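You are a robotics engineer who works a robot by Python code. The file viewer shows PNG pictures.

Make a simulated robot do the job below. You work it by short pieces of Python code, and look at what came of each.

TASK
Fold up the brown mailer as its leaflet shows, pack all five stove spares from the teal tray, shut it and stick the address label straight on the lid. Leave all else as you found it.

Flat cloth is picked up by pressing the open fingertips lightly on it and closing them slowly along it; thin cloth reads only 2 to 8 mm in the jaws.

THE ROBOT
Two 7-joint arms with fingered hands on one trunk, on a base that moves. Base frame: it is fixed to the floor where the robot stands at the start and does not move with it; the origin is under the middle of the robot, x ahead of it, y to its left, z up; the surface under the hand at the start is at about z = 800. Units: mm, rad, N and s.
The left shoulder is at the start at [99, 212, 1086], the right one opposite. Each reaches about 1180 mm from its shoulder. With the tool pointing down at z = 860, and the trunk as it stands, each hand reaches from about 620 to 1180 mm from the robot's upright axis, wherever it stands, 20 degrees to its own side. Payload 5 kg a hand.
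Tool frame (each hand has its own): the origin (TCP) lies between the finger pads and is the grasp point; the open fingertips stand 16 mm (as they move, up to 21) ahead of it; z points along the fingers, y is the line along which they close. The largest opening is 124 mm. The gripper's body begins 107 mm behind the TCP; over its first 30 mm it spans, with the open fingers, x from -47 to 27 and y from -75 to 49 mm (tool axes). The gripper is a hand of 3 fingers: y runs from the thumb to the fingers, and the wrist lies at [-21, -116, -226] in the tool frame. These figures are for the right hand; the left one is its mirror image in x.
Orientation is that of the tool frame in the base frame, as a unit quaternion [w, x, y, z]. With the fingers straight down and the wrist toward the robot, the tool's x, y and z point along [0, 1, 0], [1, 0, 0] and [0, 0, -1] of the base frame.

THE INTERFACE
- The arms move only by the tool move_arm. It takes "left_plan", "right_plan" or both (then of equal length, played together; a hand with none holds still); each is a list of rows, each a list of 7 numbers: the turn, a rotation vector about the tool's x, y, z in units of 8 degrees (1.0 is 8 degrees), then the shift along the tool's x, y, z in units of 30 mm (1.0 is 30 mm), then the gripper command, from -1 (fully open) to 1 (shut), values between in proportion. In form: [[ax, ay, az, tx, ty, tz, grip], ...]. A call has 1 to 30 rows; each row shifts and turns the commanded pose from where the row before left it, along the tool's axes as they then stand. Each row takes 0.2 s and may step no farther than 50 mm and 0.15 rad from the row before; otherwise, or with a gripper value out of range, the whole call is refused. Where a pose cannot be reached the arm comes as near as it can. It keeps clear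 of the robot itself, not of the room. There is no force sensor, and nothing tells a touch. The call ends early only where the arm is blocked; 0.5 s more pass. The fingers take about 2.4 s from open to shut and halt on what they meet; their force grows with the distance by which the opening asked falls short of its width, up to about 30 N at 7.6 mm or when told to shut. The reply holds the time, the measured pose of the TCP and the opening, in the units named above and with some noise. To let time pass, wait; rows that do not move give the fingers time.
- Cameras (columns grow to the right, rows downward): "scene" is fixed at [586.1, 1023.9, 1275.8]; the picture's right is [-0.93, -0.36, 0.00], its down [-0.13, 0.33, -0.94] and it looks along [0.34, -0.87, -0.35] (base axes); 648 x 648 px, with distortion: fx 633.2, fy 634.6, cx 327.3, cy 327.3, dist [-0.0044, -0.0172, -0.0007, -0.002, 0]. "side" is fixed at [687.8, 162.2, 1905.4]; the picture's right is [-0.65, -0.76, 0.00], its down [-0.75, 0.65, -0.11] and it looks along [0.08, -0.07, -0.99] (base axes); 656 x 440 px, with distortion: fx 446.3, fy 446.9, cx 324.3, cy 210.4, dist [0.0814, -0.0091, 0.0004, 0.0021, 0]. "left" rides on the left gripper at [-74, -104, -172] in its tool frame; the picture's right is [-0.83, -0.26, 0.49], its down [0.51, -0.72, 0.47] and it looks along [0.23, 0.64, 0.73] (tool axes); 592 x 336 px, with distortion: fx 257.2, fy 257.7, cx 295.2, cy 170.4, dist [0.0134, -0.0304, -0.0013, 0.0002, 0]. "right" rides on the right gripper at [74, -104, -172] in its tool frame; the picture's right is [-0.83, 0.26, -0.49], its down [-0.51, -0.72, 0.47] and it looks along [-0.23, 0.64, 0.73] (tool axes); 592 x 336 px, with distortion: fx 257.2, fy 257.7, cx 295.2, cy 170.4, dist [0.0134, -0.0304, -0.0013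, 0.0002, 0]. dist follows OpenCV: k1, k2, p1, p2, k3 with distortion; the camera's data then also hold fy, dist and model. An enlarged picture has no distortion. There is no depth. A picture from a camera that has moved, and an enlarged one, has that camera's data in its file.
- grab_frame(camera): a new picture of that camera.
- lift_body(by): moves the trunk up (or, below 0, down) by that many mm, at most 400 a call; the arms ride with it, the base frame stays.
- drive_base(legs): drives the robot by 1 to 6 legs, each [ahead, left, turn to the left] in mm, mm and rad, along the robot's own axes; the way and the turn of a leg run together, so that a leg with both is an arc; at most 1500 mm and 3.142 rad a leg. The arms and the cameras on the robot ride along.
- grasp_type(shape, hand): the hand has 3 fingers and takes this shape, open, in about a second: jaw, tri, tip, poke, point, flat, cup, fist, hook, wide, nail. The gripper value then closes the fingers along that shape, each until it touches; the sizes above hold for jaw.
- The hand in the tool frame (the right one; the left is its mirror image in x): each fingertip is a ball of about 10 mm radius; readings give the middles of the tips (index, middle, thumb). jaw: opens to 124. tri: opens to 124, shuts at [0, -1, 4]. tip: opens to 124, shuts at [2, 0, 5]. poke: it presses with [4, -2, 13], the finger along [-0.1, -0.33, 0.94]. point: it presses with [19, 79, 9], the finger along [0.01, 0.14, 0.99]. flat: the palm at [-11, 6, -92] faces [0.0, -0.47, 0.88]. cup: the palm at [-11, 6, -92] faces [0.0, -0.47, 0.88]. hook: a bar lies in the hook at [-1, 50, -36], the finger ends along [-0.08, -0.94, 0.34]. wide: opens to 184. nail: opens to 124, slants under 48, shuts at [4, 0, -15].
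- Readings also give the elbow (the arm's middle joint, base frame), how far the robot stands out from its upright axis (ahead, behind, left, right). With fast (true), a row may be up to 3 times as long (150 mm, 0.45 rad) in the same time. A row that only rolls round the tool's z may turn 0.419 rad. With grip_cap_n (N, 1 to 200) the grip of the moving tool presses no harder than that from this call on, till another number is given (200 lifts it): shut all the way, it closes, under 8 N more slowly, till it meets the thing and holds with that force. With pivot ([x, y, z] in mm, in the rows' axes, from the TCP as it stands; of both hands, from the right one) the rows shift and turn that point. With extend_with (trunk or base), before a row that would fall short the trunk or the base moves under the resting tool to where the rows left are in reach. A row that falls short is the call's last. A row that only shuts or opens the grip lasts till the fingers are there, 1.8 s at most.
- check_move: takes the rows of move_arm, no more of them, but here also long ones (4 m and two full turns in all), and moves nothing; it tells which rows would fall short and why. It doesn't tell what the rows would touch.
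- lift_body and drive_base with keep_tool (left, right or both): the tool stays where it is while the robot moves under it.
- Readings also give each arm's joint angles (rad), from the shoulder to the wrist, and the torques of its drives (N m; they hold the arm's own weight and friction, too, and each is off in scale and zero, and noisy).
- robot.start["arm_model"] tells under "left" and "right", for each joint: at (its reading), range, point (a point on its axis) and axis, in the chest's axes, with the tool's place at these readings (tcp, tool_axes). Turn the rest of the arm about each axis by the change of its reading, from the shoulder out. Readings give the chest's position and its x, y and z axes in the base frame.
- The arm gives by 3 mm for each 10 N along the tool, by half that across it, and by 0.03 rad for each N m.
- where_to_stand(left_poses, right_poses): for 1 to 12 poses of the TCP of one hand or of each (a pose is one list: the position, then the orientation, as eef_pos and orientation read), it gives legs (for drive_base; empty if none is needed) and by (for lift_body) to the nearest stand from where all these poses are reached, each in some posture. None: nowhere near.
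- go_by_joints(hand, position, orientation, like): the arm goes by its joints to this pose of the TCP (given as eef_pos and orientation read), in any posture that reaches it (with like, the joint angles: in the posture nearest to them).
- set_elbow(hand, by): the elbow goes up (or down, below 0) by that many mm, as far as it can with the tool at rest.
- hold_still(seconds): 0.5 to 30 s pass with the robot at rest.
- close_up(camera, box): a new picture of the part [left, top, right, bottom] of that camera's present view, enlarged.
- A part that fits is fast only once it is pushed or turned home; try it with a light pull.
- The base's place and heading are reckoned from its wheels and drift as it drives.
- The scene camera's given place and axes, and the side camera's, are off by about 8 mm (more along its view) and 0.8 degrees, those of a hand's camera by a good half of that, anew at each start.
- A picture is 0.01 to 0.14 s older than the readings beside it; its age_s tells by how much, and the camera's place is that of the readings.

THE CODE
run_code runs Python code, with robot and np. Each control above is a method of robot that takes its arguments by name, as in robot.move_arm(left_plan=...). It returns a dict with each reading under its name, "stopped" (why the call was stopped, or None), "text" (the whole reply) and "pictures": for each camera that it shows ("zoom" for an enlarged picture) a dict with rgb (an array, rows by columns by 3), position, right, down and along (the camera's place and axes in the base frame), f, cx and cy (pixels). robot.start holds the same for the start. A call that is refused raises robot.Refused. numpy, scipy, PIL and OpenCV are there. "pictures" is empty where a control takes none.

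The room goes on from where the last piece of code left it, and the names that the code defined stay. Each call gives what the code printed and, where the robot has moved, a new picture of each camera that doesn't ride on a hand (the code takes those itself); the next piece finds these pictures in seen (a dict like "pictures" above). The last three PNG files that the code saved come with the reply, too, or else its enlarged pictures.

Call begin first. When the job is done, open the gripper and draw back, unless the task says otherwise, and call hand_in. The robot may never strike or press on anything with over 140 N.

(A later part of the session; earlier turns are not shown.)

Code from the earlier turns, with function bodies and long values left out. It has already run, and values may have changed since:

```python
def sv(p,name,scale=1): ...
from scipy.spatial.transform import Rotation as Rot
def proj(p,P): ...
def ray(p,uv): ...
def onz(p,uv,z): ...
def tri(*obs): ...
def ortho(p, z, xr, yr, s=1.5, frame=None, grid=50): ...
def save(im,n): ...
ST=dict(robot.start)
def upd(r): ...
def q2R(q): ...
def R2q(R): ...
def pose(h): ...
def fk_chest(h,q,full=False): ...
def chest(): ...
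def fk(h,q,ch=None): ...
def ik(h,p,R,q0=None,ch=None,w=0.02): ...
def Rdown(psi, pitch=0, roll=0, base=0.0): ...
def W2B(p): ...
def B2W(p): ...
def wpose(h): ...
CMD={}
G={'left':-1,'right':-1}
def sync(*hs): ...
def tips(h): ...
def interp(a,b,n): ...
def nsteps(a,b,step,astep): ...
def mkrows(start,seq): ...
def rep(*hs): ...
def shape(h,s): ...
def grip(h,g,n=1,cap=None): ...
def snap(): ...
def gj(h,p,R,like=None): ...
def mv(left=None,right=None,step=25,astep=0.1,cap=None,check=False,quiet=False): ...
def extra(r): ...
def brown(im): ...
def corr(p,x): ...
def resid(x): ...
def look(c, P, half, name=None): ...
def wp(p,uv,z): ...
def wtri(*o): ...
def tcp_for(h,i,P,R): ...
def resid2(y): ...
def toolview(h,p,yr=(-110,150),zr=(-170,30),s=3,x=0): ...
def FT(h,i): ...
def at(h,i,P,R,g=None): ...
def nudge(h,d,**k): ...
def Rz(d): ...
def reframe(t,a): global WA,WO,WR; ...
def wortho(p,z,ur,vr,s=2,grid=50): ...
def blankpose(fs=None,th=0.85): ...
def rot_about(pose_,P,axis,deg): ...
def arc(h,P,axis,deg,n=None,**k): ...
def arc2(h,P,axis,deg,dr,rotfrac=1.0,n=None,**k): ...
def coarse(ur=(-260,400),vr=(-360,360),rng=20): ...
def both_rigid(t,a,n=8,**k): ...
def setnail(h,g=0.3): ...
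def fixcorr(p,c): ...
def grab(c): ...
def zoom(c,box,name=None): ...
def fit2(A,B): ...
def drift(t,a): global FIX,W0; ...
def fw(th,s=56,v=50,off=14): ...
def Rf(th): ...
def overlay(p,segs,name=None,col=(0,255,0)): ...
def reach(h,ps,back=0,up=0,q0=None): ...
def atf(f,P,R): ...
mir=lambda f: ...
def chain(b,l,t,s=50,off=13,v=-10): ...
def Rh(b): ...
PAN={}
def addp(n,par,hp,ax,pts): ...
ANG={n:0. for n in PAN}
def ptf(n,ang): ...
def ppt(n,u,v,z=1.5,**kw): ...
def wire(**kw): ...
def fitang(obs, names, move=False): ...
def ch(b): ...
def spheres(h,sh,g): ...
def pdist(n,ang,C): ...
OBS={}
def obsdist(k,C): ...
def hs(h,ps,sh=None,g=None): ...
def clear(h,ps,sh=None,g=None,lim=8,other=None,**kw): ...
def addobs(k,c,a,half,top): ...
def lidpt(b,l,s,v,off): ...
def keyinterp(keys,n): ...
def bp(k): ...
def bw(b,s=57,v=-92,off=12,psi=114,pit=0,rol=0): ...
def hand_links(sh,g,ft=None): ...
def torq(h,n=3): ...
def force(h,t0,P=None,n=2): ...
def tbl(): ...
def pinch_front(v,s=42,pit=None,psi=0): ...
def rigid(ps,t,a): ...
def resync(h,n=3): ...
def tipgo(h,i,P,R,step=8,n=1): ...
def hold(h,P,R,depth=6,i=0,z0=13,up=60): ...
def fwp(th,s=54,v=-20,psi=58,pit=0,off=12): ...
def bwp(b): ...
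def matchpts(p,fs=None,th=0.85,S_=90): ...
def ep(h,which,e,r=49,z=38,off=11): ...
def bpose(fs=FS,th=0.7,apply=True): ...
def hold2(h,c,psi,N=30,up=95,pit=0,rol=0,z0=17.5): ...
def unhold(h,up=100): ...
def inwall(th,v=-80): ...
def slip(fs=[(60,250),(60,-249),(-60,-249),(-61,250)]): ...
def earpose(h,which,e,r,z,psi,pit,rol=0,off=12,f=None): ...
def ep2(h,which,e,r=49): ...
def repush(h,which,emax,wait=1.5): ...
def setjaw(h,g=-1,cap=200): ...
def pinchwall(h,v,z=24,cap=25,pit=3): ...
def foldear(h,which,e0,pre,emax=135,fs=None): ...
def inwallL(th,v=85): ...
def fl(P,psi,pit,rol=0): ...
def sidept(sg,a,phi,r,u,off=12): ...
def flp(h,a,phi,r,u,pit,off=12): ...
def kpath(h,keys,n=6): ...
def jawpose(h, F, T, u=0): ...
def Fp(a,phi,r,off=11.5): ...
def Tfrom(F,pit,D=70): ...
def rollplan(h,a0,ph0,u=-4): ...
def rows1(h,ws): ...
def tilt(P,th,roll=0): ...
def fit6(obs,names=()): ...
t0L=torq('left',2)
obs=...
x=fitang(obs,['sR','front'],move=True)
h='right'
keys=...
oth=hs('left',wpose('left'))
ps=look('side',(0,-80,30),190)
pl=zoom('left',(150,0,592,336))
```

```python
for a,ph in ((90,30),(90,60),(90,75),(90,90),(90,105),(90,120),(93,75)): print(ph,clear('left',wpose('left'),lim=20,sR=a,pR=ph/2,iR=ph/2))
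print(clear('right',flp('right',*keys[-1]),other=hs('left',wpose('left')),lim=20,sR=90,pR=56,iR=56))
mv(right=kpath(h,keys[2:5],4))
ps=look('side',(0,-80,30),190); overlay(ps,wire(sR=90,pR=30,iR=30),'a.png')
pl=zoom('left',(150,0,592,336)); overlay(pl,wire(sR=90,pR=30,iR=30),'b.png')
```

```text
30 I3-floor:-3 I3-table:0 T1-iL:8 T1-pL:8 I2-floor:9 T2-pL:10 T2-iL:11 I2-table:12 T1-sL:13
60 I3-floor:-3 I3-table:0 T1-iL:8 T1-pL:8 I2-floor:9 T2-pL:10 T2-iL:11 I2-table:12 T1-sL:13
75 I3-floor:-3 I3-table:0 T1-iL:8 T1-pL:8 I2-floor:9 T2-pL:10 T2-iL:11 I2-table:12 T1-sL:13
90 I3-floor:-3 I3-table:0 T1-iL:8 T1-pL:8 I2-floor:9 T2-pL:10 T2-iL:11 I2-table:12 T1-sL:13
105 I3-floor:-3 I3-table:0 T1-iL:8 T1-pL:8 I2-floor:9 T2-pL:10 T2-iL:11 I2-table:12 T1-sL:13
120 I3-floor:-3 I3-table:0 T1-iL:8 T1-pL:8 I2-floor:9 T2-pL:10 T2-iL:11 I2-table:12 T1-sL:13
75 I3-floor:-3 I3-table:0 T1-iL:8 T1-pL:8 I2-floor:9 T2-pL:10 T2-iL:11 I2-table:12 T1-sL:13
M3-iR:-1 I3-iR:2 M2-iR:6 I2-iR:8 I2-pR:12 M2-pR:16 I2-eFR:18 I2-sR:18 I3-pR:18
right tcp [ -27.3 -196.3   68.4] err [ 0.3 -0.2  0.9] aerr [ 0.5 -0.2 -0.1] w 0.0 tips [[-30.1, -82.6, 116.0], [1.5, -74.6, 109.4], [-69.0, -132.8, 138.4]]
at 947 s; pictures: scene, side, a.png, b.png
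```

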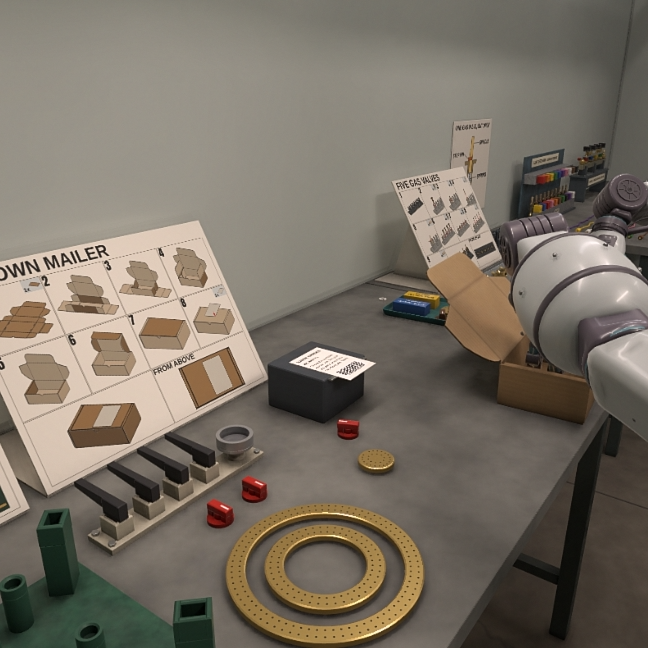

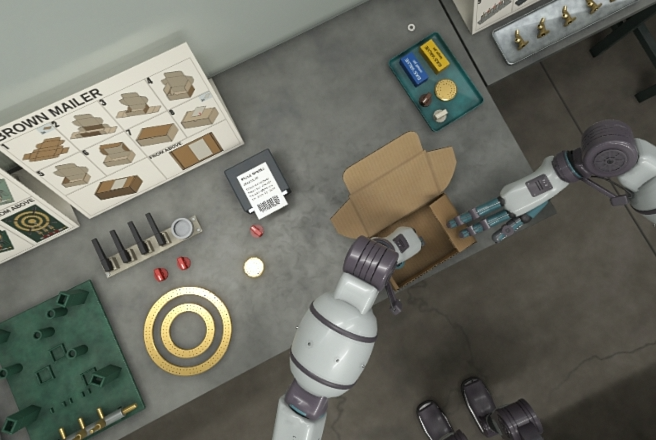

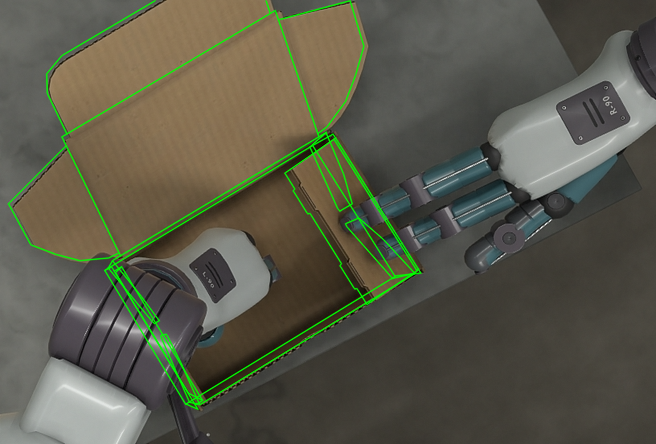

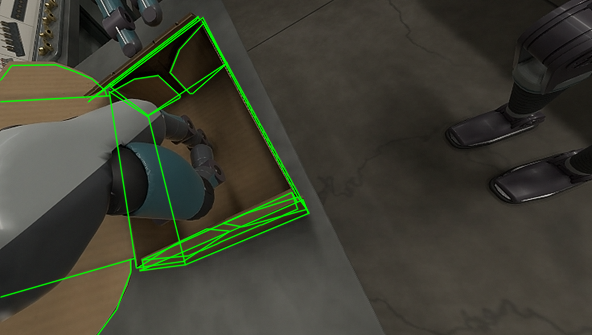

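```python
mv(right=kpath(h,[keys[4],(90,84,46,4,3)],4))
ps=look('side',(0,-70,70),100,'a.png')
pl=zoom('left',(100,0,400,170),'b.png')
```

```text
right tcp [ -24.3 -183.8   64.5] err [ 0.9 -0.4  1.4] aerr [ 0.5 -0.3  0.1] w 0.0 tips [[-27.1, -66.4, 102.1], [4.8, -56.8, 95.9], [-65.6, -114.6, 129.1]]
at 948 s; pictures: scene, side, a.png, b.png
```

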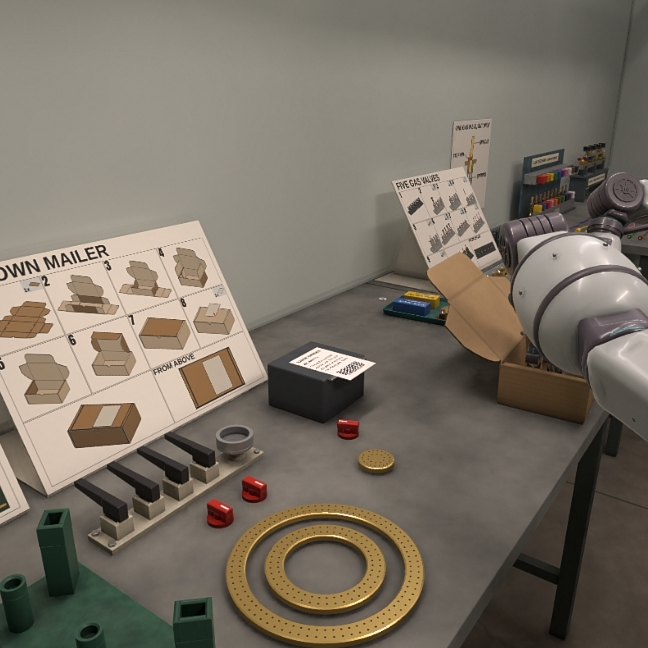

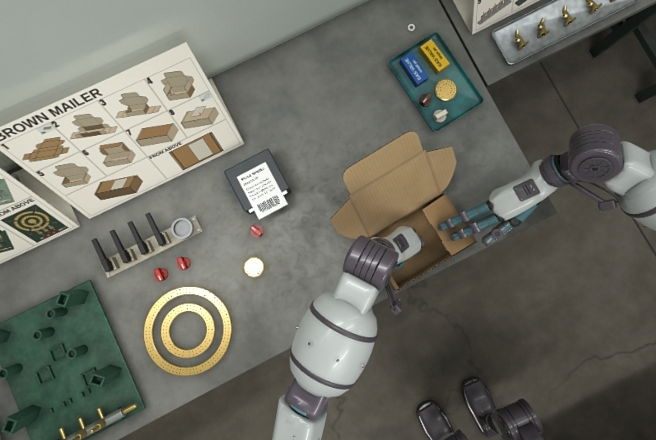

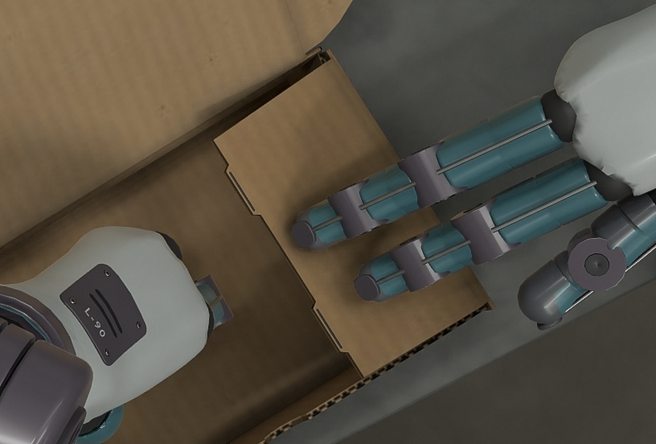

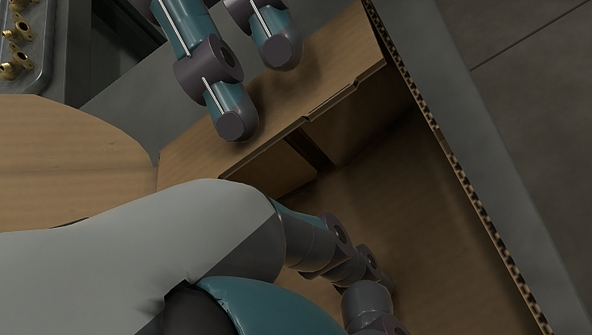

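```python
mv(right=kpath(h,[(90,84,46,4,3),(90,90,46,6,2),(90,112,46,8,-4)],4))
pl=zoom('left',(100,0,400,170),'a.png')
```

```text
right tcp [ -21.9 -182.7   55.6] err [-0.1  1.7  1.9] aerr [ 0.7 -0.3 -0.2] w 0.0 tips [[-23.7, -61.7, 79.0], [8.1, -52.4, 70.9], [-62.1, -106.1, 112.0]]
at 949 s; pictures: scene, side, a.png
```

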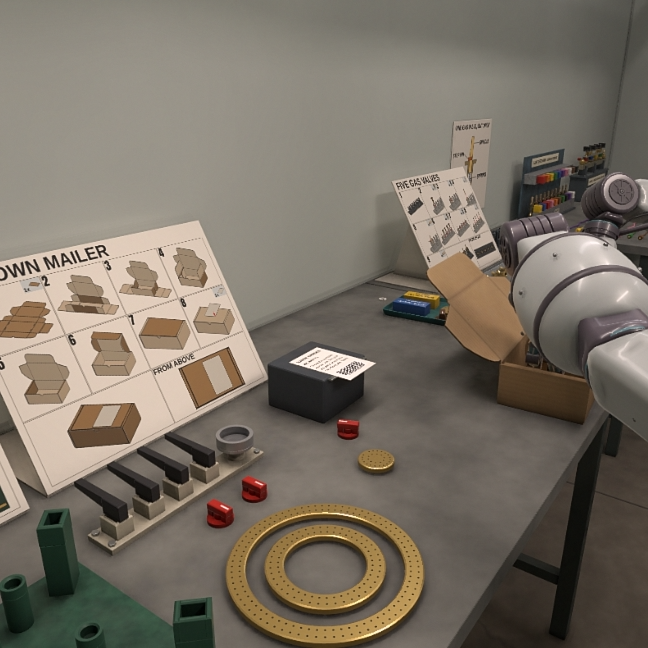

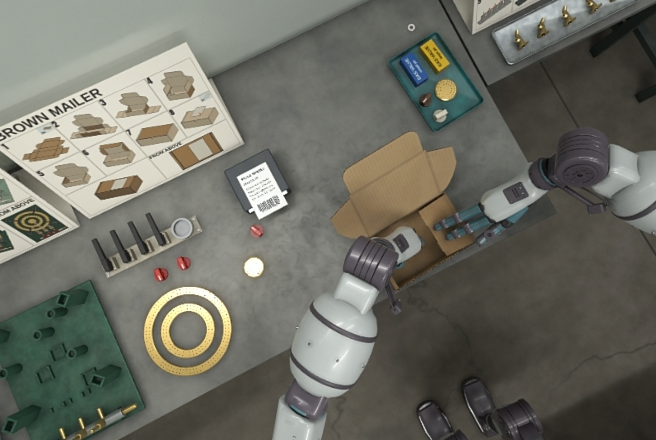

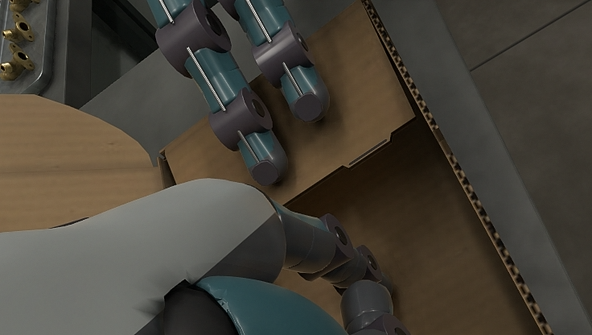

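```python
mv(right=kpath(h,[(90,112,46,8,-4),(90,90,48,8,2),(90,60,48,8,8),(80,30,48,8,12),(60,20,48,8,15),(45,15,48,8,15)],6))
nudge('right',(0,-30,50))
setjaw('right',0.17)
ps=look('side',(0,-70,70),130,'a.png')
pl=zoom('left',(50,0,400,200),'b.png')
```

```text
right tcp [ -20.1 -313.5   35.4] err [0.4 0.1 0.5] aerr [ 0.3 -0.3 -0. ] w 0.0 tips [[-23.8, -206.1, 95.9], [9.1, -195.4, 92.0], [-62.8, -258.6, 111.7]]
right tcp [ -20.8 -344.9   85. ] err [-0.2 -1.4  0.1] aerr [ 0.2 -0.5 -0. ] w 0.0 tips [[-24.5, -237.4, 145.3], [8.3, -226.8, 141.5], [-63.7, -289.9, 161.2]]
right [[8.5, 33.7, 5.6], [-14.4, 34.4, 5.2], [0.2, -35.8, 3.5]]
at 964 s; pictures: scene, side, a.png, b.png
```

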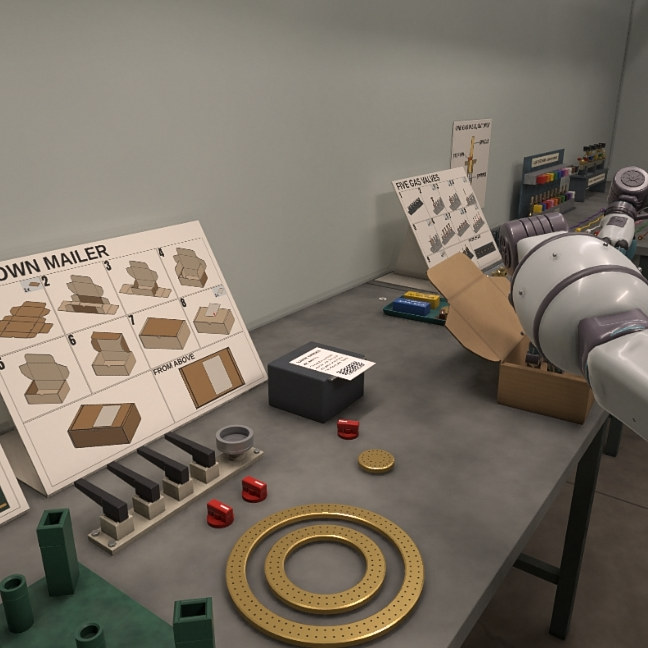

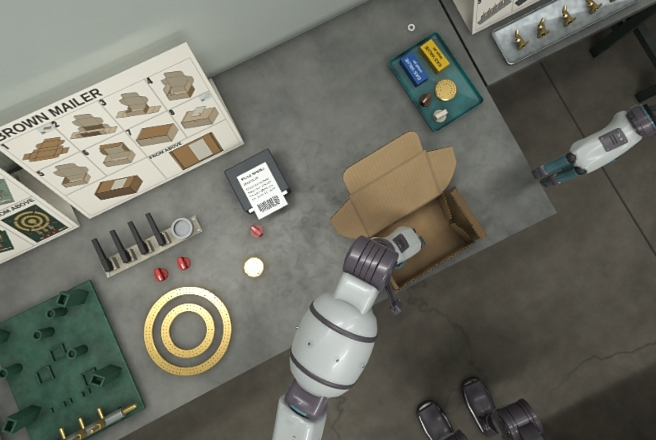

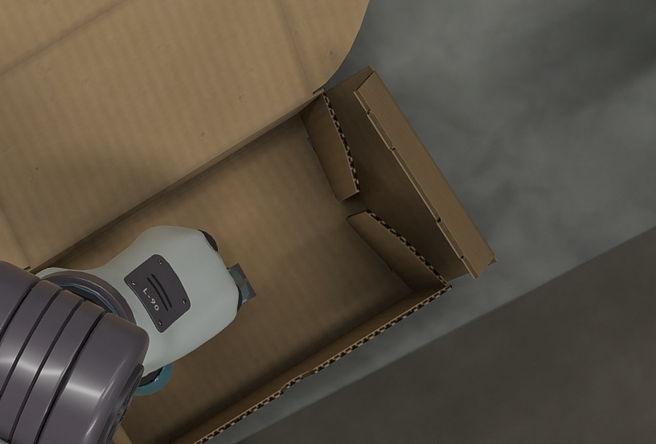

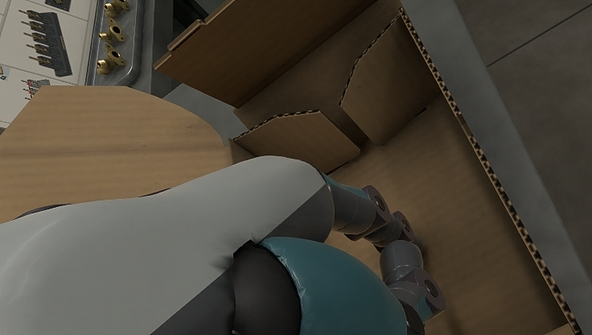

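```python
obs=[(ps,(355,93),'iR',60.5,-250.5),(ps,(476,278),'iR',-60.5,-250.5),(ps,(368,66),'sR',67,-176),(ps,(497,263),'sR',-67,-176),(ps,(449,286),'front',-135.5,-104),(ps,(324,92),'back',134.5,-104),
(pl,(401,9),'front',-135.5,-104),(pl,(153,67),'iR',60.5,-250.5),(pl,(231,139),'back',134.5,-104),(pl,(234,111),'sR',67,-176)]
ANG.update(sR=60,pR=30,iR=30)
x=fitang(obs,['sR','iR'],move=True)
print(ANG['sR'],ANG['pR']+ANG['iR'])
reframe(x[-3:-1],x[-1])
overlay(ps,wire(),'a.png'); overlay(pl,wire(),'b.png')
a0=ANG['sR']; ph0=ANG['pR']+ANG['iR']
JA,JB=rollplan('right',a0,ph0,u=0)
oth=hs('left',wpose('left'))
print(reach('right',JA+JB)[0])
for p,(a,ph) in zip(JA+JB,[(a0,ph0),(75,ph0+3),(90,66),(90,78),(90,90),(90,105),(90,120),(90,130),(90,140),(90,150),(90,160),(90,170)]):
    print(p[0],p[2:] ,clear('right',p,g=(p[2] if len(p)>2 else 0.17),other=oth,sR=a,pR=ph/2,iR=ph/2))
```

```text
{'sR': np.float64(63.9), 'iR': np.float64(28.2)} [-2.  -2.5  0.8] res 3.9
63.91322242918579 58.20662207107632
['0.49', '0.53', '0.58', '0.62', '0.65', '0.67', '0.69', '0.71', '0.72', '0.73', '0.73', '0.74']
[  -0.  -159.4  104.7] () 
[  -0.  -125.3   97.9] () M3-iR:0 I3-iR:1 M2-iR:7
[ -0.  -95.3  89.6] () I3-iR:0 M3-iR:0 T3-sR:3 T3-pR:4
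[ -0.  -91.8  83.4] () I3-iR:0 M3-iR:0 T3-sR:2 T3-pR:5
[ -0.  -89.2  77.3] () I3-iR:0 M3-iR:0 T3-sR:2 T3-pR:6
[ -0.  -87.8  66.3] () I3-iR:0 M3-iR:0 T3-sR:2
[ -0.  -89.7  55.9] () M3-iR:-1 I3-iR:0 T3-sR:5
[ -0.  -89.5  50.1] (0.24310415263704477,) I3-iR:0 M3-iR:0 T3-sR:3
[ -0.  -91.1  43.7] (0.31145296332561584,) I3-iR:-1 M3-iR:0 T3-sR:3 T2-sR:7
[ -0.  -93.3  37.2] (0.4074480900622342,) I3-iR:-1 M3-iR:-1 T3-sR:3 T2-sR:7
[ -0.  -96.7  31.6] (0.5218763786226042,) I3-iR:-1 M3-iR:-1 T3-sR:3
[   0.  -100.6   27.2] (0.6506547048087866,) I3-iR:-1 M3-iR:-1 I3-eFR:2 M3-eBR:3 T3-sR:3
at 964 s; pictures: a.png, b.png
```

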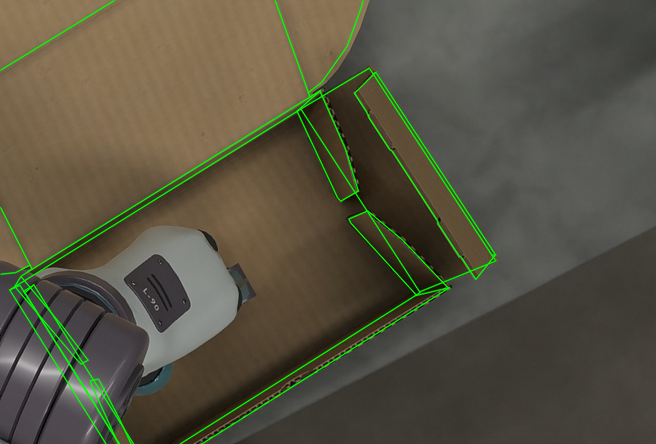

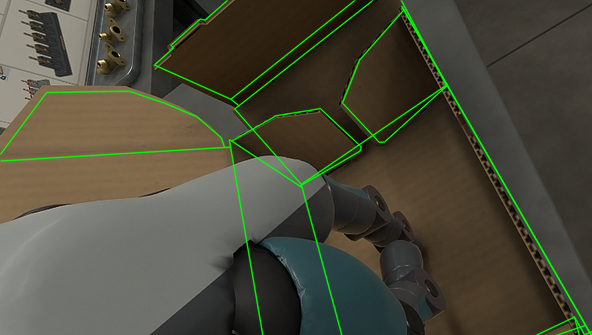

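```python
mv(right=[(JA[0][0]+[0,-60,30],JA[0][1])]); resync('right',2)
mv(right=[JA[0]],step=12)
mv(right=JA[:5],step=5,astep=0.05)
pl=zoom('left',(100,0,400,170),'a.png')
ps=look('side',(0,-70,70),100,'b.png')
```

```text
right tcp [   0.8 -220.   134.9] err [ 0.8 -0.6  0.2] aerr [ 0.3 -0.  -0.2] w 51.7 tips [[-8.5, -189.3, 154.2], [16.8, -190.8, 153.6], [0.1, -245.9, 108.3]]
right tcp [  -1.4 -159.   105.6] err [-1.4  0.4  0.9] aerr [ 0.2 -0.   0.1] w 51.7 tips [[-9.9, -128.6, 123.9], [14.4, -129.6, 124.2], [-2.0, -185.0, 79.1]]
right tcp [ -1.3 -89.9  77.2] err [-1.3 -0.8 -0.1] aerr [-0.1 -0.2  0.2] w 51.7 tips [[-9.9, -55.4, 85.0], [15.0, -54.5, 86.5], [-1.7, -122.9, 60.2]]
at 973 s; pictures: scene, side, a.png, b.png
```

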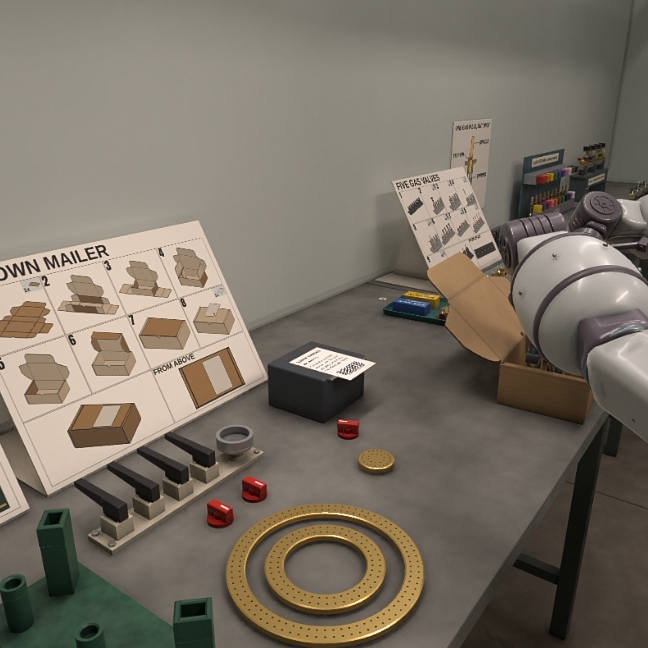

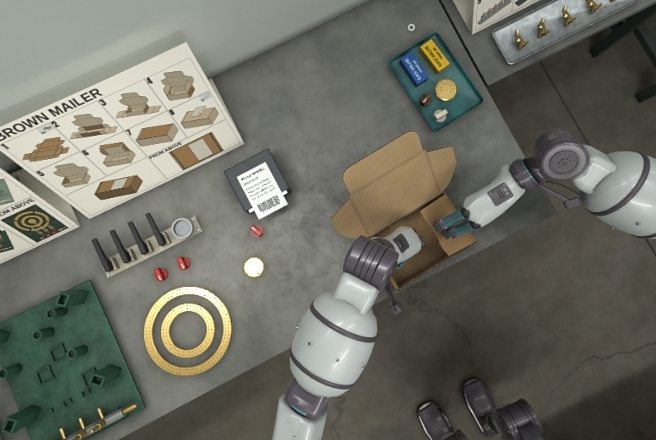

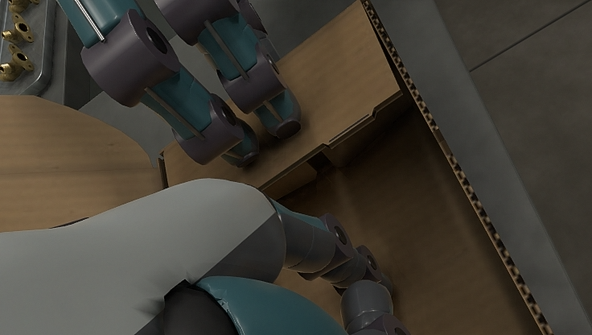

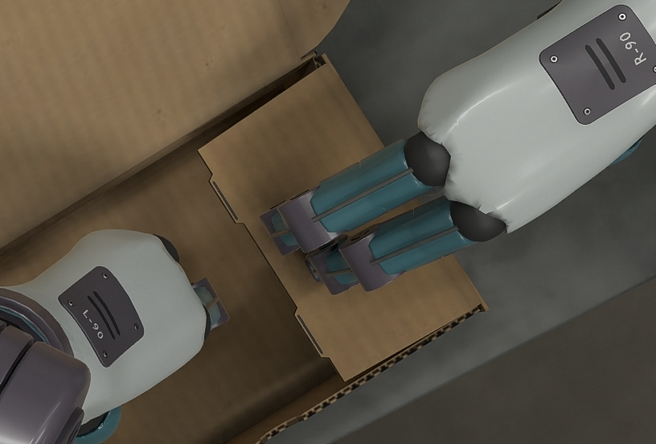

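```python
mv(right=JA[4:],step=5,astep=0.05)
rows1('right',JB)
pl=zoom('left',(100,0,400,170),'a.png')
```

```text
right tcp [  0.1 -91.1  57.6] err [ 0.1 -1.4  1.7] aerr [ 0.2 -0.2  0.2] w 51.1 tips [[-8.4, -55.8, 60.1], [16.5, -54.6, 61.4], [-0.3, -126.3, 45.8]]
[[-10.2, -58.0, 50.4], [13.7, -57.8, 50.8], [-2.4, -124.0, 42.5]] 45.6 [-2.1 -1.7  1.1]
[[-9.2, -60.4, 42.9], [14.3, -59.4, 43.3], [-1.4, -122.7, 39.6]] 41.5 [-1.8 -0.3  2.1]
[[-10.5, -66.6, 33.6], [14.4, -64.5, 35.1], [-1.3, -118.9, 34.7]] 36.8 [-1.6 -0.1  1.2]
[[-8.7, -76.8, 27.3], [15.4, -76.3, 27.0], [0.0, -118.6, 30.2]] 29.8 [-0.6 -2.1 -0. ]
[[-9.0, -77.4, 27.3], [15.1, -76.7, 27.6], [-0.4, -117.4, 29.7]] 25.5 [-0.9  2.2  4.8]
at 979 s; pictures: scene, side, a.png
```

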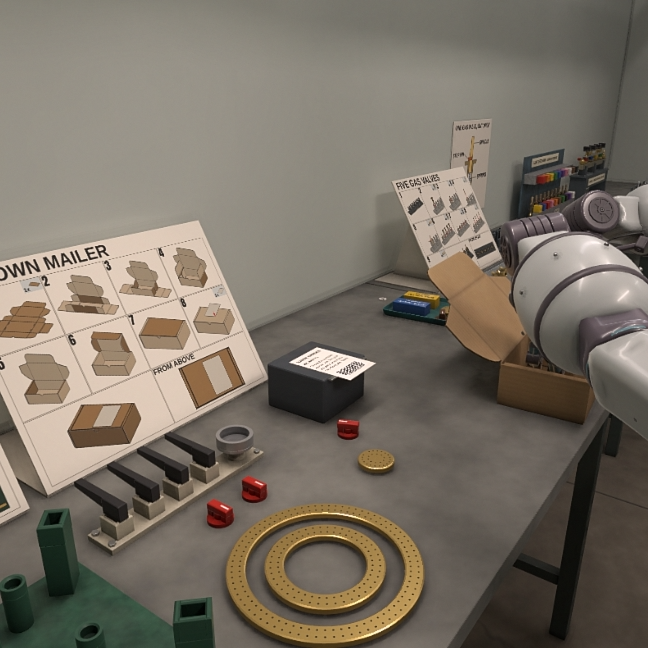

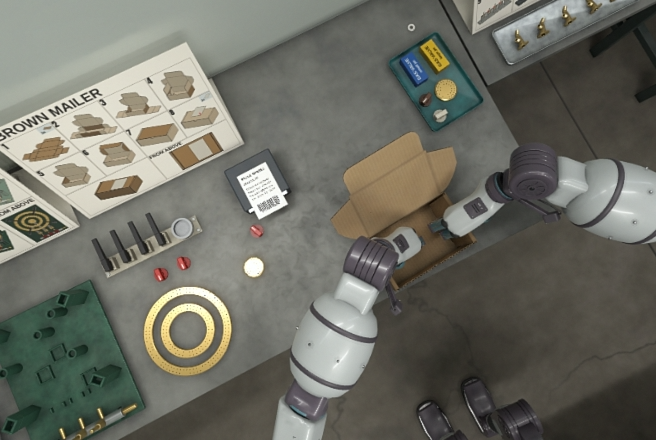

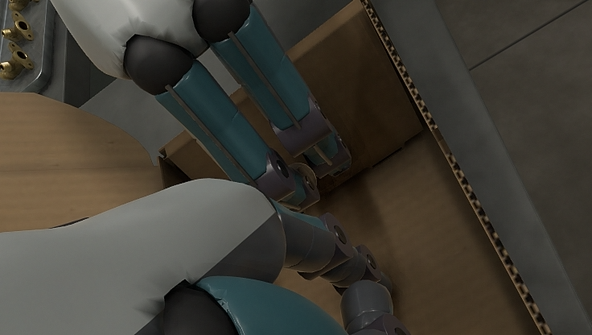

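```python
h='right'
p,R=wpose(h); print(p,CMD[h][0],G[h])
mv(right=[((0,-101,33),Rdown(90,0),G[h])],step=3,astep=0.04)
for z,v,g in((34,-102,0.75),(35,-103.5,0.88),(35,-104.5,1)):
    w=((0,v,z),Rdown(90,3),g); mv(right=[w,w],quiet=True); grip(h,g,1); rep(h)
pl=zoom('left',(100,0,400,170),'a.png')
```

```text
[ -0.9 -98.4  32. ] [   0.  -100.6   27.2] 0.6506547048087866
right tcp [  -1.9 -100.7   31.6] err [-1.9  0.3 -1.4] aerr [ 0.1 -0.1  0.1] w 25.4 tips [[-11.4, -80.4, 27.5], [14.2, -79.7, 28.1], [-1.7, -118.2, 29.4]]
right tcp [  -0.3 -101.9   34.5] err [-0.3  0.1  0.5] aerr [ 0.1 -0.3  0.1] w 16.0 tips [[-8.8, -88.1, 31.1], [15.5, -84.9, 32.1], [-0.7, -115.8, 31.4]]
right tcp [  -0.6 -103.6   35.2] err [-0.6 -0.1  0.2] aerr [ 0.1 -0.2  0.1] w 10.8 tips [[-9.5, -90.3, 32.0], [14.5, -89.4, 32.3], [-1.4, -115.8, 31.9]]
right tcp [  -0.6 -105.2   34.7] err [-0.6 -0.7 -0.3] aerr [ 0.  -0.2  0.1] w 8.6 tips [[-11.2, -93.0, 31.4], [14.8, -92.0, 31.9], [-1.3, -115.7, 33.0]]
at 984 s; pictures: scene, side, a.png
```

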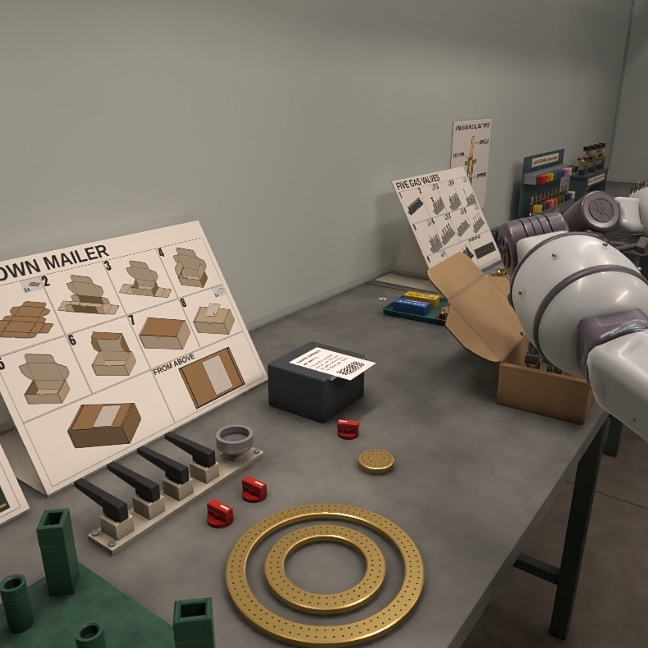

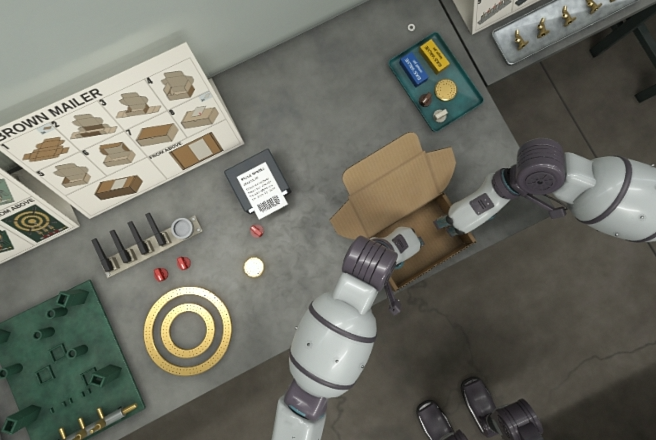

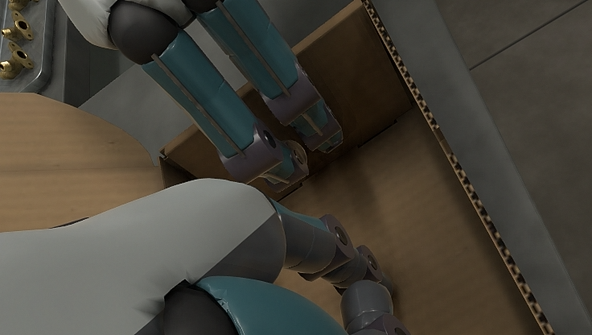

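```python
mv(right=[((0,-104.5,31),Rdown(90,0))],step=3,astep=0.04)
grip(h,0.75,2); grip(h,0.3,2); rep(h)
mv(right=[((0,-104.5,130),None)],step=14)
mv(right=[((-20,-200,200),None)])
pl=look('left',(0,-100,20),70,'a.png')
unhold('left',150)
mv(left=[((-30,200,220),Rdown(-85,0))])
ps=look('side',(0,0,40),110,'b.png')
pl=look('left',(0,-100,20),70,'c.png')
```

```text
right tcp [  -1.  -105.1   34.5] err [-1.  -0.6  3.5] aerr [ 0.  -0.3  0.2] w 8.5 tips [[-11.6, -93.0, 30.5], [14.4, -91.9, 31.1], [-1.6, -115.6, 33.4]]
right tcp [  -1.2 -104.1   31.1] err [-1.2  0.4  0.1] aerr [ 0.  -0.2  0.2] w 42.3 tips [[-10.1, -73.2, 26.4], [14.9, -74.3, 27.5], [-1.1, -135.4, 28.3]]
right tcp [  -2.  -103.9  131.1] err [-2.   0.6  1.1] aerr [ 0.  -0.2  0.2] w 42.3 tips [[-10.9, -72.9, 126.4], [14.1, -74.0, 127.5], [-1.9, -135.2, 128.3]]
right tcp [ -22.1 -198.6  202.3] err [-2.1  1.4  2.3] aerr [ 0.  -0.2  0.2] w 42.3 tips [[-31.0, -167.6, 197.6], [-6.0, -168.7, 198.7], [-22.0, -229.9, 199.5]]
left tcp [-29.1 201.  220.1] err [0.9 1.  0.1] aerr [-0.1 -0.2 -0.3] w 119.0 tips [[-41.8, 121.9, 220.6], [-15.6, 210.8, 290.7], [-48.6, 162.5, 252.0]]
at 996 s; pictures: scene, side, a.png, b.png, c.png
```

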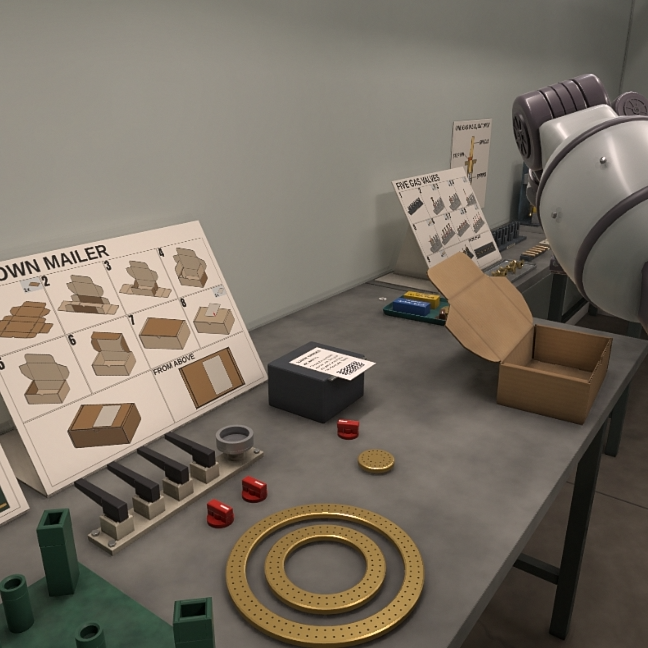

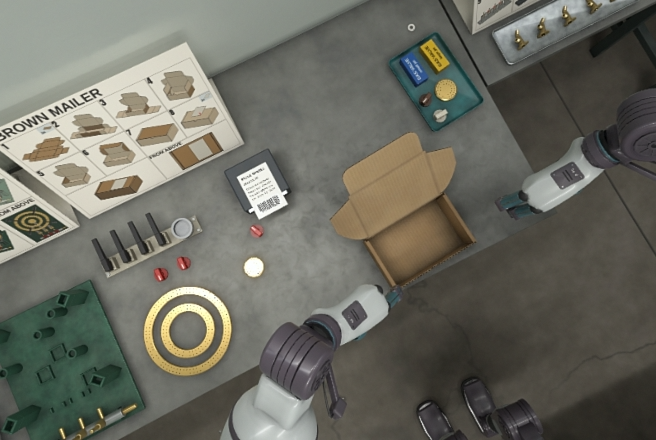

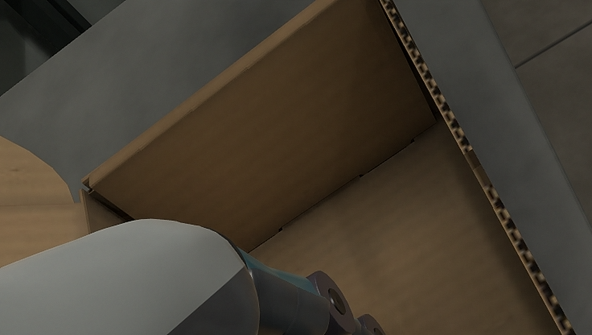

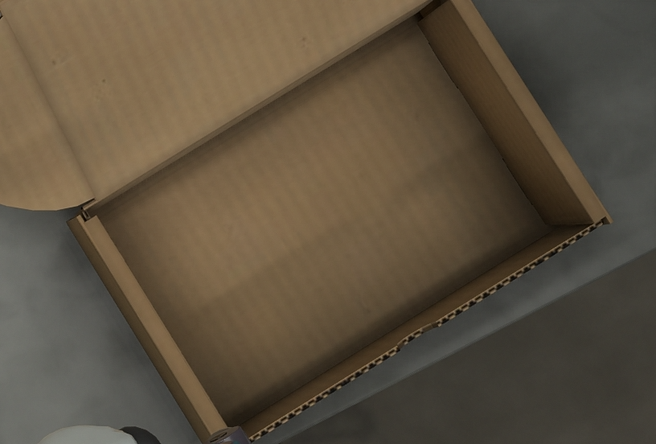

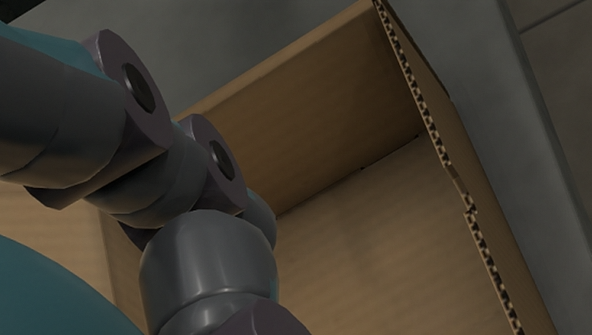

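```python
ANG.update(sR=90,pR=90,iR=90)
pt=zoom('side',(370,20,520,140),'a.png')
pz=zoom('scene',(370,260,460,350),'b.png')
pl_=zoom('scene',(0,215,270,485),'c.png')
print(tbl()); print(OBS['tray'])
```

```text
([array([-63. , 278.7,   0. ]), array([-85.6,  29.7,   0. ]), array([-108.2, -219.2,    0. ])], np.float64(-5.186801692564333), array([97.6, 13.1,  0. ]))
(array([ 831.4, -346.6]), np.float64(-9.68173917143778), array([110.,  74.]), 38)
at 996 s; pictures: a.png, b.png, c.png
```

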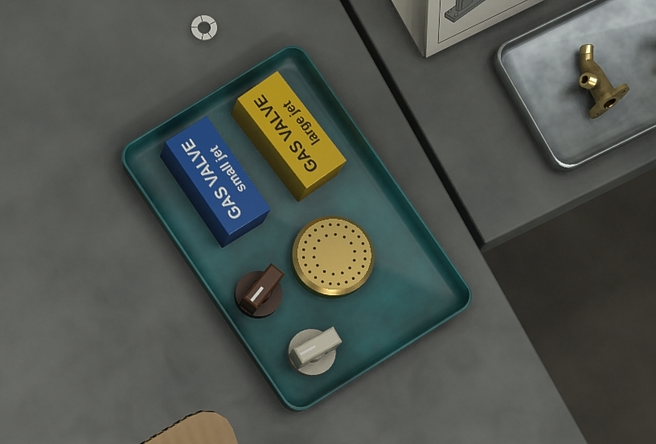

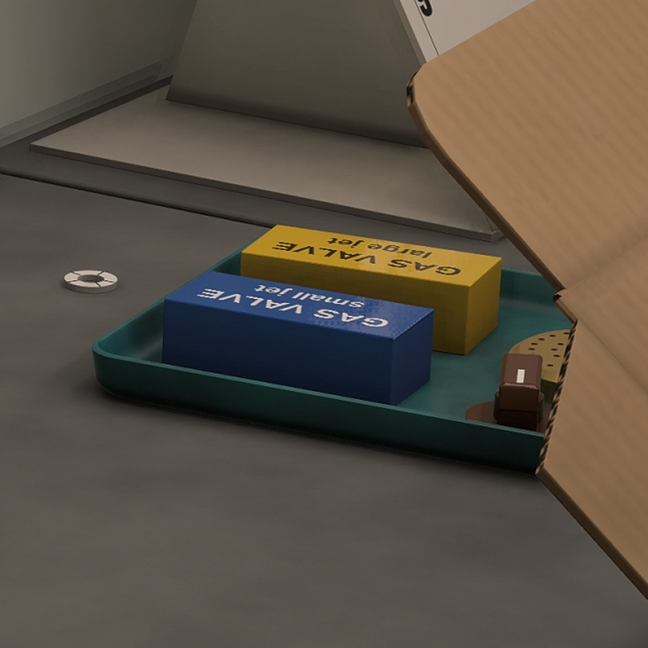

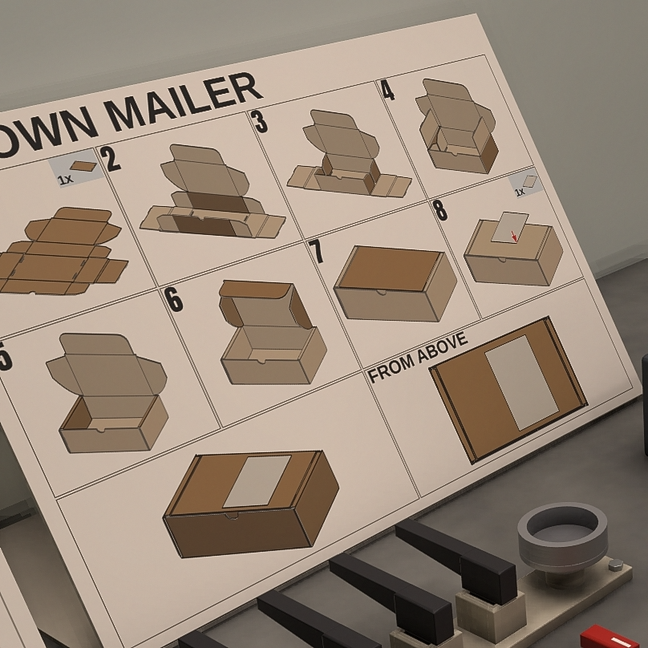

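```python
print({k:PAN[k] for k in ('back','lid','tuck','wL')})
ps=look('side',(70,0,60),170,'a.png')
pc=look('scene',(60,0,90),170,'b.png')
```

```text
{'back': ('floor', array([67. ,  0. ,  1.5]), array([ 0., -1.,  0.]), array([[  67. ,  104. ,    1.5],
       [ 134.5,  104. ,    1.5],
       [ 134.5, -104. ,    1.5],
       [  67. , -104. ,    1.5]])), 'lid': ('back', array([134.5,   0. ,   1.5]), array([ 0., -1.,  0.]), array([[134.5,  96.5,   1.5],
       [264. ,  96.5,   1.5],
       [264. , -96.5,   1.5],
       [134.5, -96.5,   1.5]])), 'tuck': ('lid', array([264. ,   0. ,   1.5]), array([ 0., -1.,  0.]), array([[264. ,  92. ,   1.5],
       [305. ,  92. ,   1.5],
       [320. ,  86. ,   1.5],
       [327. ,  70. ,   1.5],
       [327. , -70. ,   1.5],
       [320. , -86. ,   1.5],
       [305. , -92. ,   1.5],
       [264. , -92. ,   1.5]])), 'wL': ('lid', array([ 0. , 96.5,  1.5]), array([1., 0., 0.]), array([[138. ,  96.5,   1.5],
       [139. , 106. ,   1.5],
       [152. , 128. ,   1.5],
       [170. , 143. ,   1.5],
       [191. , 157. ,   1.5],
       [236. , 157. ,   1.5],
       [255. ,  96.5,   1.5]]))}
at 996 s; pictures: a.png, b.png
```

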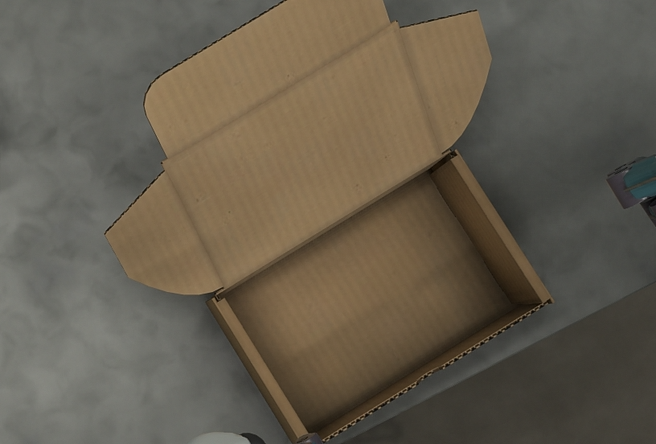

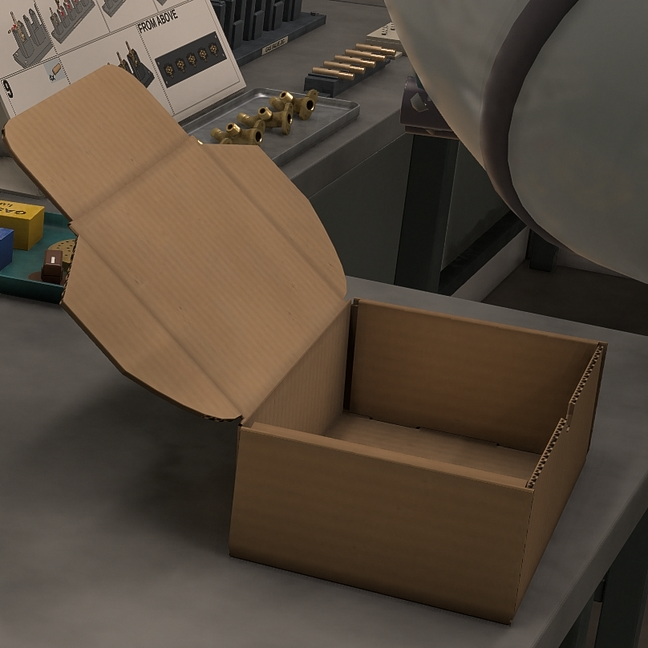

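```python
def boxfit(obs,names):
    x=fitang(obs,names,move=True); reframe(x[-3:-1],x[-1]); return x
obs=[(ps,(551,301),'sR',-67,-176),(ps,(456,150),'sR',67,-176),(ps,(207,301),'sL',67,176),(ps,(163,162),'lid',264,96.5),(ps,(396,22),'lid',264,-96.5),(ps,(105,233),'wL',236,157),(ps,(477,10),'wR',236,-157),(ps,(128,278),'wL',191,157),(ps,(492,58),'wR',191,-157),
(pc,(229,555),'sL',67,108),(pc,(511,622),'sL',-67,108),(pc,(531,490),'sL',-67,176),(pc,(240,427),'sL',67,176),(pc,(606,344),'sR',-67,-176),(pc,(61,300),'wL',236,157),(pc,(260,146),'wR',236,-157)]
boxfit(obs,['lid','back'])
overlay(ps,wire(),'a.png'); overlay(pc,wire(),'b.png')
def lidf(**kw):
    H=ppt('lid',134.5,0,**kw); d=ppt('lid',135.5,0,**kw)-H; n=ppt('lid',134.5,0,2.5,**kw)-H; return H,d,n
H,d,n=lidf(); print(H,d,n)
F=H+60*d+12*n; D=143
T=np.array([F[0]-np.sqrt(D**2-(F[2]-13)**2),0,13]); pit=np.degrees(np.arcsin((F[2]-13)/D)); print(F,T,pit)
for h in('right','left'):
  for psi in (0,20,35):
    R=Rdown(psi*(1 if h=='right' else -1),pit); P=((F+T)/2-R@[0,0,3.5],R)
    for back in(0,50,100): print(h,psi,back,reach(h,[P],back=back)[0],end=';')
    print(clear(h,P,sh='jaw',g=-1))
```

```text
{'lid': np.float64(-44.9), 'back': np.float64(87.2)} [ 1.6  2.3 -0.6] res 6.3
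[70.3  0.  68.9] [0.7 0.  0.7] [-0.7  0.   0.7]
[106.7   0.  118.1] [ 9.8  0.  13. ] 47.31482153798317
right 0 0 ['0.50'];right 0 50 ['0.62'];right 0 100 ['0.72'];T3-floor:-1 I3-lid:0 M3-lid:0 T3-table:2
right 20 0 ['0.52'];right 20 50 ['0.64'];right 20 100 ['0.78'];M3-lid:-2 T3-floor:-1 T3-table:2 I3-lid:4
right 35 0 ['0.60'];right 35 50 ['0.73'];right 35 100 ['0.88'];M3-lid:-1 T3-floor:-1 T3-table:2
left 0 0 ['0.55'];left 0 50 ['0.65'];left 0 100 ['0.63'];T3-floor:-1 I3-lid:0 M3-lid:0 T3-table:2
left 20 0 ['0.52'];left 20 50 ['0.64'];left 20 100 ['0.69'];M3-lid:-2 T3-floor:-1 T3-table:2 I3-lid:4
left 35 0 ['0.56'];left 35 50 ['0.69'];left 35 100 ['0.79'];M3-lid:-1 T3-floor:-1 T3-table:2
at 996 s; pictures: a.png, b.png
```

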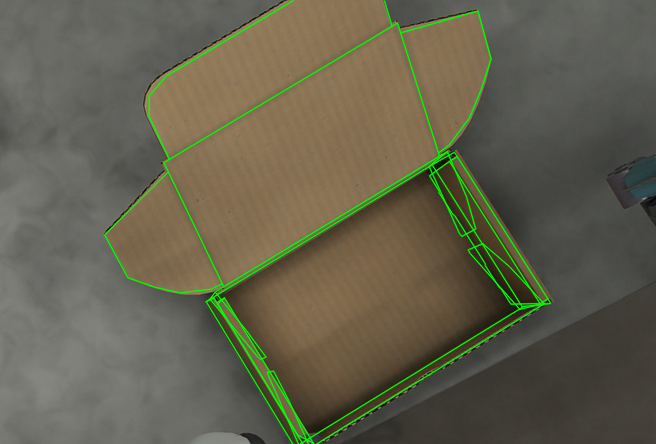

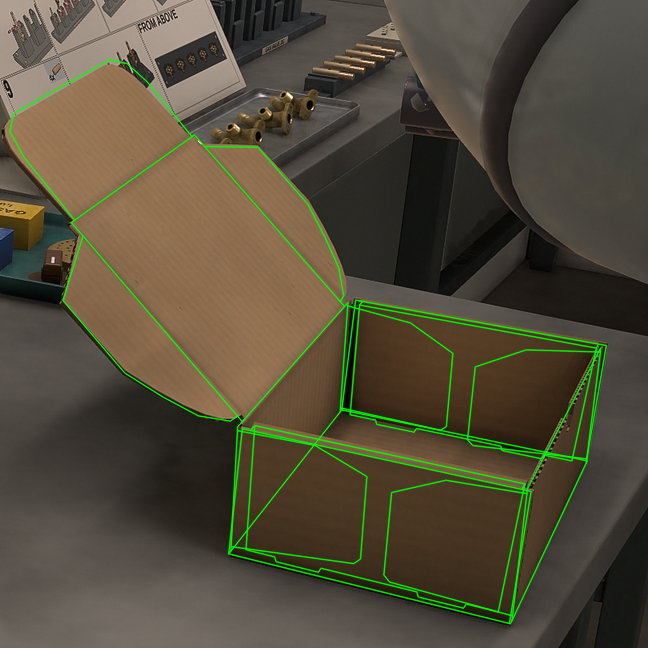

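```python
shape('left','flat'); grip('left',-1,6); print(ST['left_fingertips'])
grip('right',-1,1); print(ST['right_fingertips'])
def Rv(a): return Rot.from_euler('y',-np.radians(a)).as_matrix()
def wingp(h,th,r,s,pit,rho=None,off=12,dn=0,**kw):
    sg=1 if h=='left' else -1; H,d,n=lidf(**kw); t=np.radians(th); vv=np.array([0,sg,0.])
    P=H+s*d+vv*(95.5+r*np.cos(t)+off*np.sin(t))+n*(r*np.sin(t)-off*np.cos(t)+dn)
    if rho is None: rho=np.degrees(np.arctan2(d[2],d[0]))-4
    return atf(FT(h,1),P,Rv(rho)@Rdown(-sg*98,pit))
HP=((F+T)/2-Rdown(0,pit)@[0,0,3.5],Rdown(0,pit))
oth=hs('right',HP,'jaw',-1)
WK=[(0,85,92,30),(0,45,92,30),(20,45,92,30),(45,45,92,30),(70,44,92,30),(90,42,92,30),(115,44,92,30),(135,48,92,30)]
for k in WK:
    p=wingp('left',*k); print(k,p[0]+p[1]@FT('left',1),p[0]+p[1]@FT('left',0),clear('left',p,other=oth,lim=15,wL=k[0]))
print(reach('left',[wingp('left',*k) for k in WK])[0])
print(clear('right',HP,'jaw',-1,lim=25,wL=135))
```

```text
[[-16.5, 118.3, -29.5], [15.6, 131.4, -24.0], [-52.2, 69.6, -58.3]]
[[8.2, 71.1, 3.7], [-16.4, 71.9, 5.1], [0.1, -72.4, 2.3]]
(0, 85, 92, 30) [146.5 180.5 121.8] [124.2 198.9 102. ] 
(0, 45, 92, 30) [146.5 140.5 121.8] [124.2 158.9 102. ] M2-wL:-4 M3-wL:-1 I3-wL:2 I2-wL:12
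(20, 45, 92, 30) [135.7 141.9 133.8] [113.4 160.3 113.9] M2-wL:2 M3-wL:2 I3-wL:8
(45, 45, 92, 30) [122.8 135.8 148. ] [100.5 154.2 128.2] M3-wL:2 M2-wL:10 I3-wL:14
(70, 44, 92, 30) [113.5 121.8 158.3] [ 91.1 140.3 138.5] M3-wL:1
(90, 42, 92, 30) [110.3 107.5 161.8] [ 87.9 125.9 142. ] M3-wL:1
(115, 44, 92, 30) [108.3  87.8 164. ] [ 86.  106.2 144.2] M3-wL:0
(135, 48, 92, 30) [110.   70.  162.2] [ 87.6  88.5 142.3] M3-wL:0 I3-wL:12
['0.57', '0.61', '0.61', '0.63', '0.65', '0.66', '0.68', '0.70']
T3-floor:-1 I3-lid:0 M3-lid:0 T3-table:2 M2-lid:14 I2-lid:16 T2-floor:20 T1-front:23 T2-table:23
at 1005 s; pictures: scene, side
```

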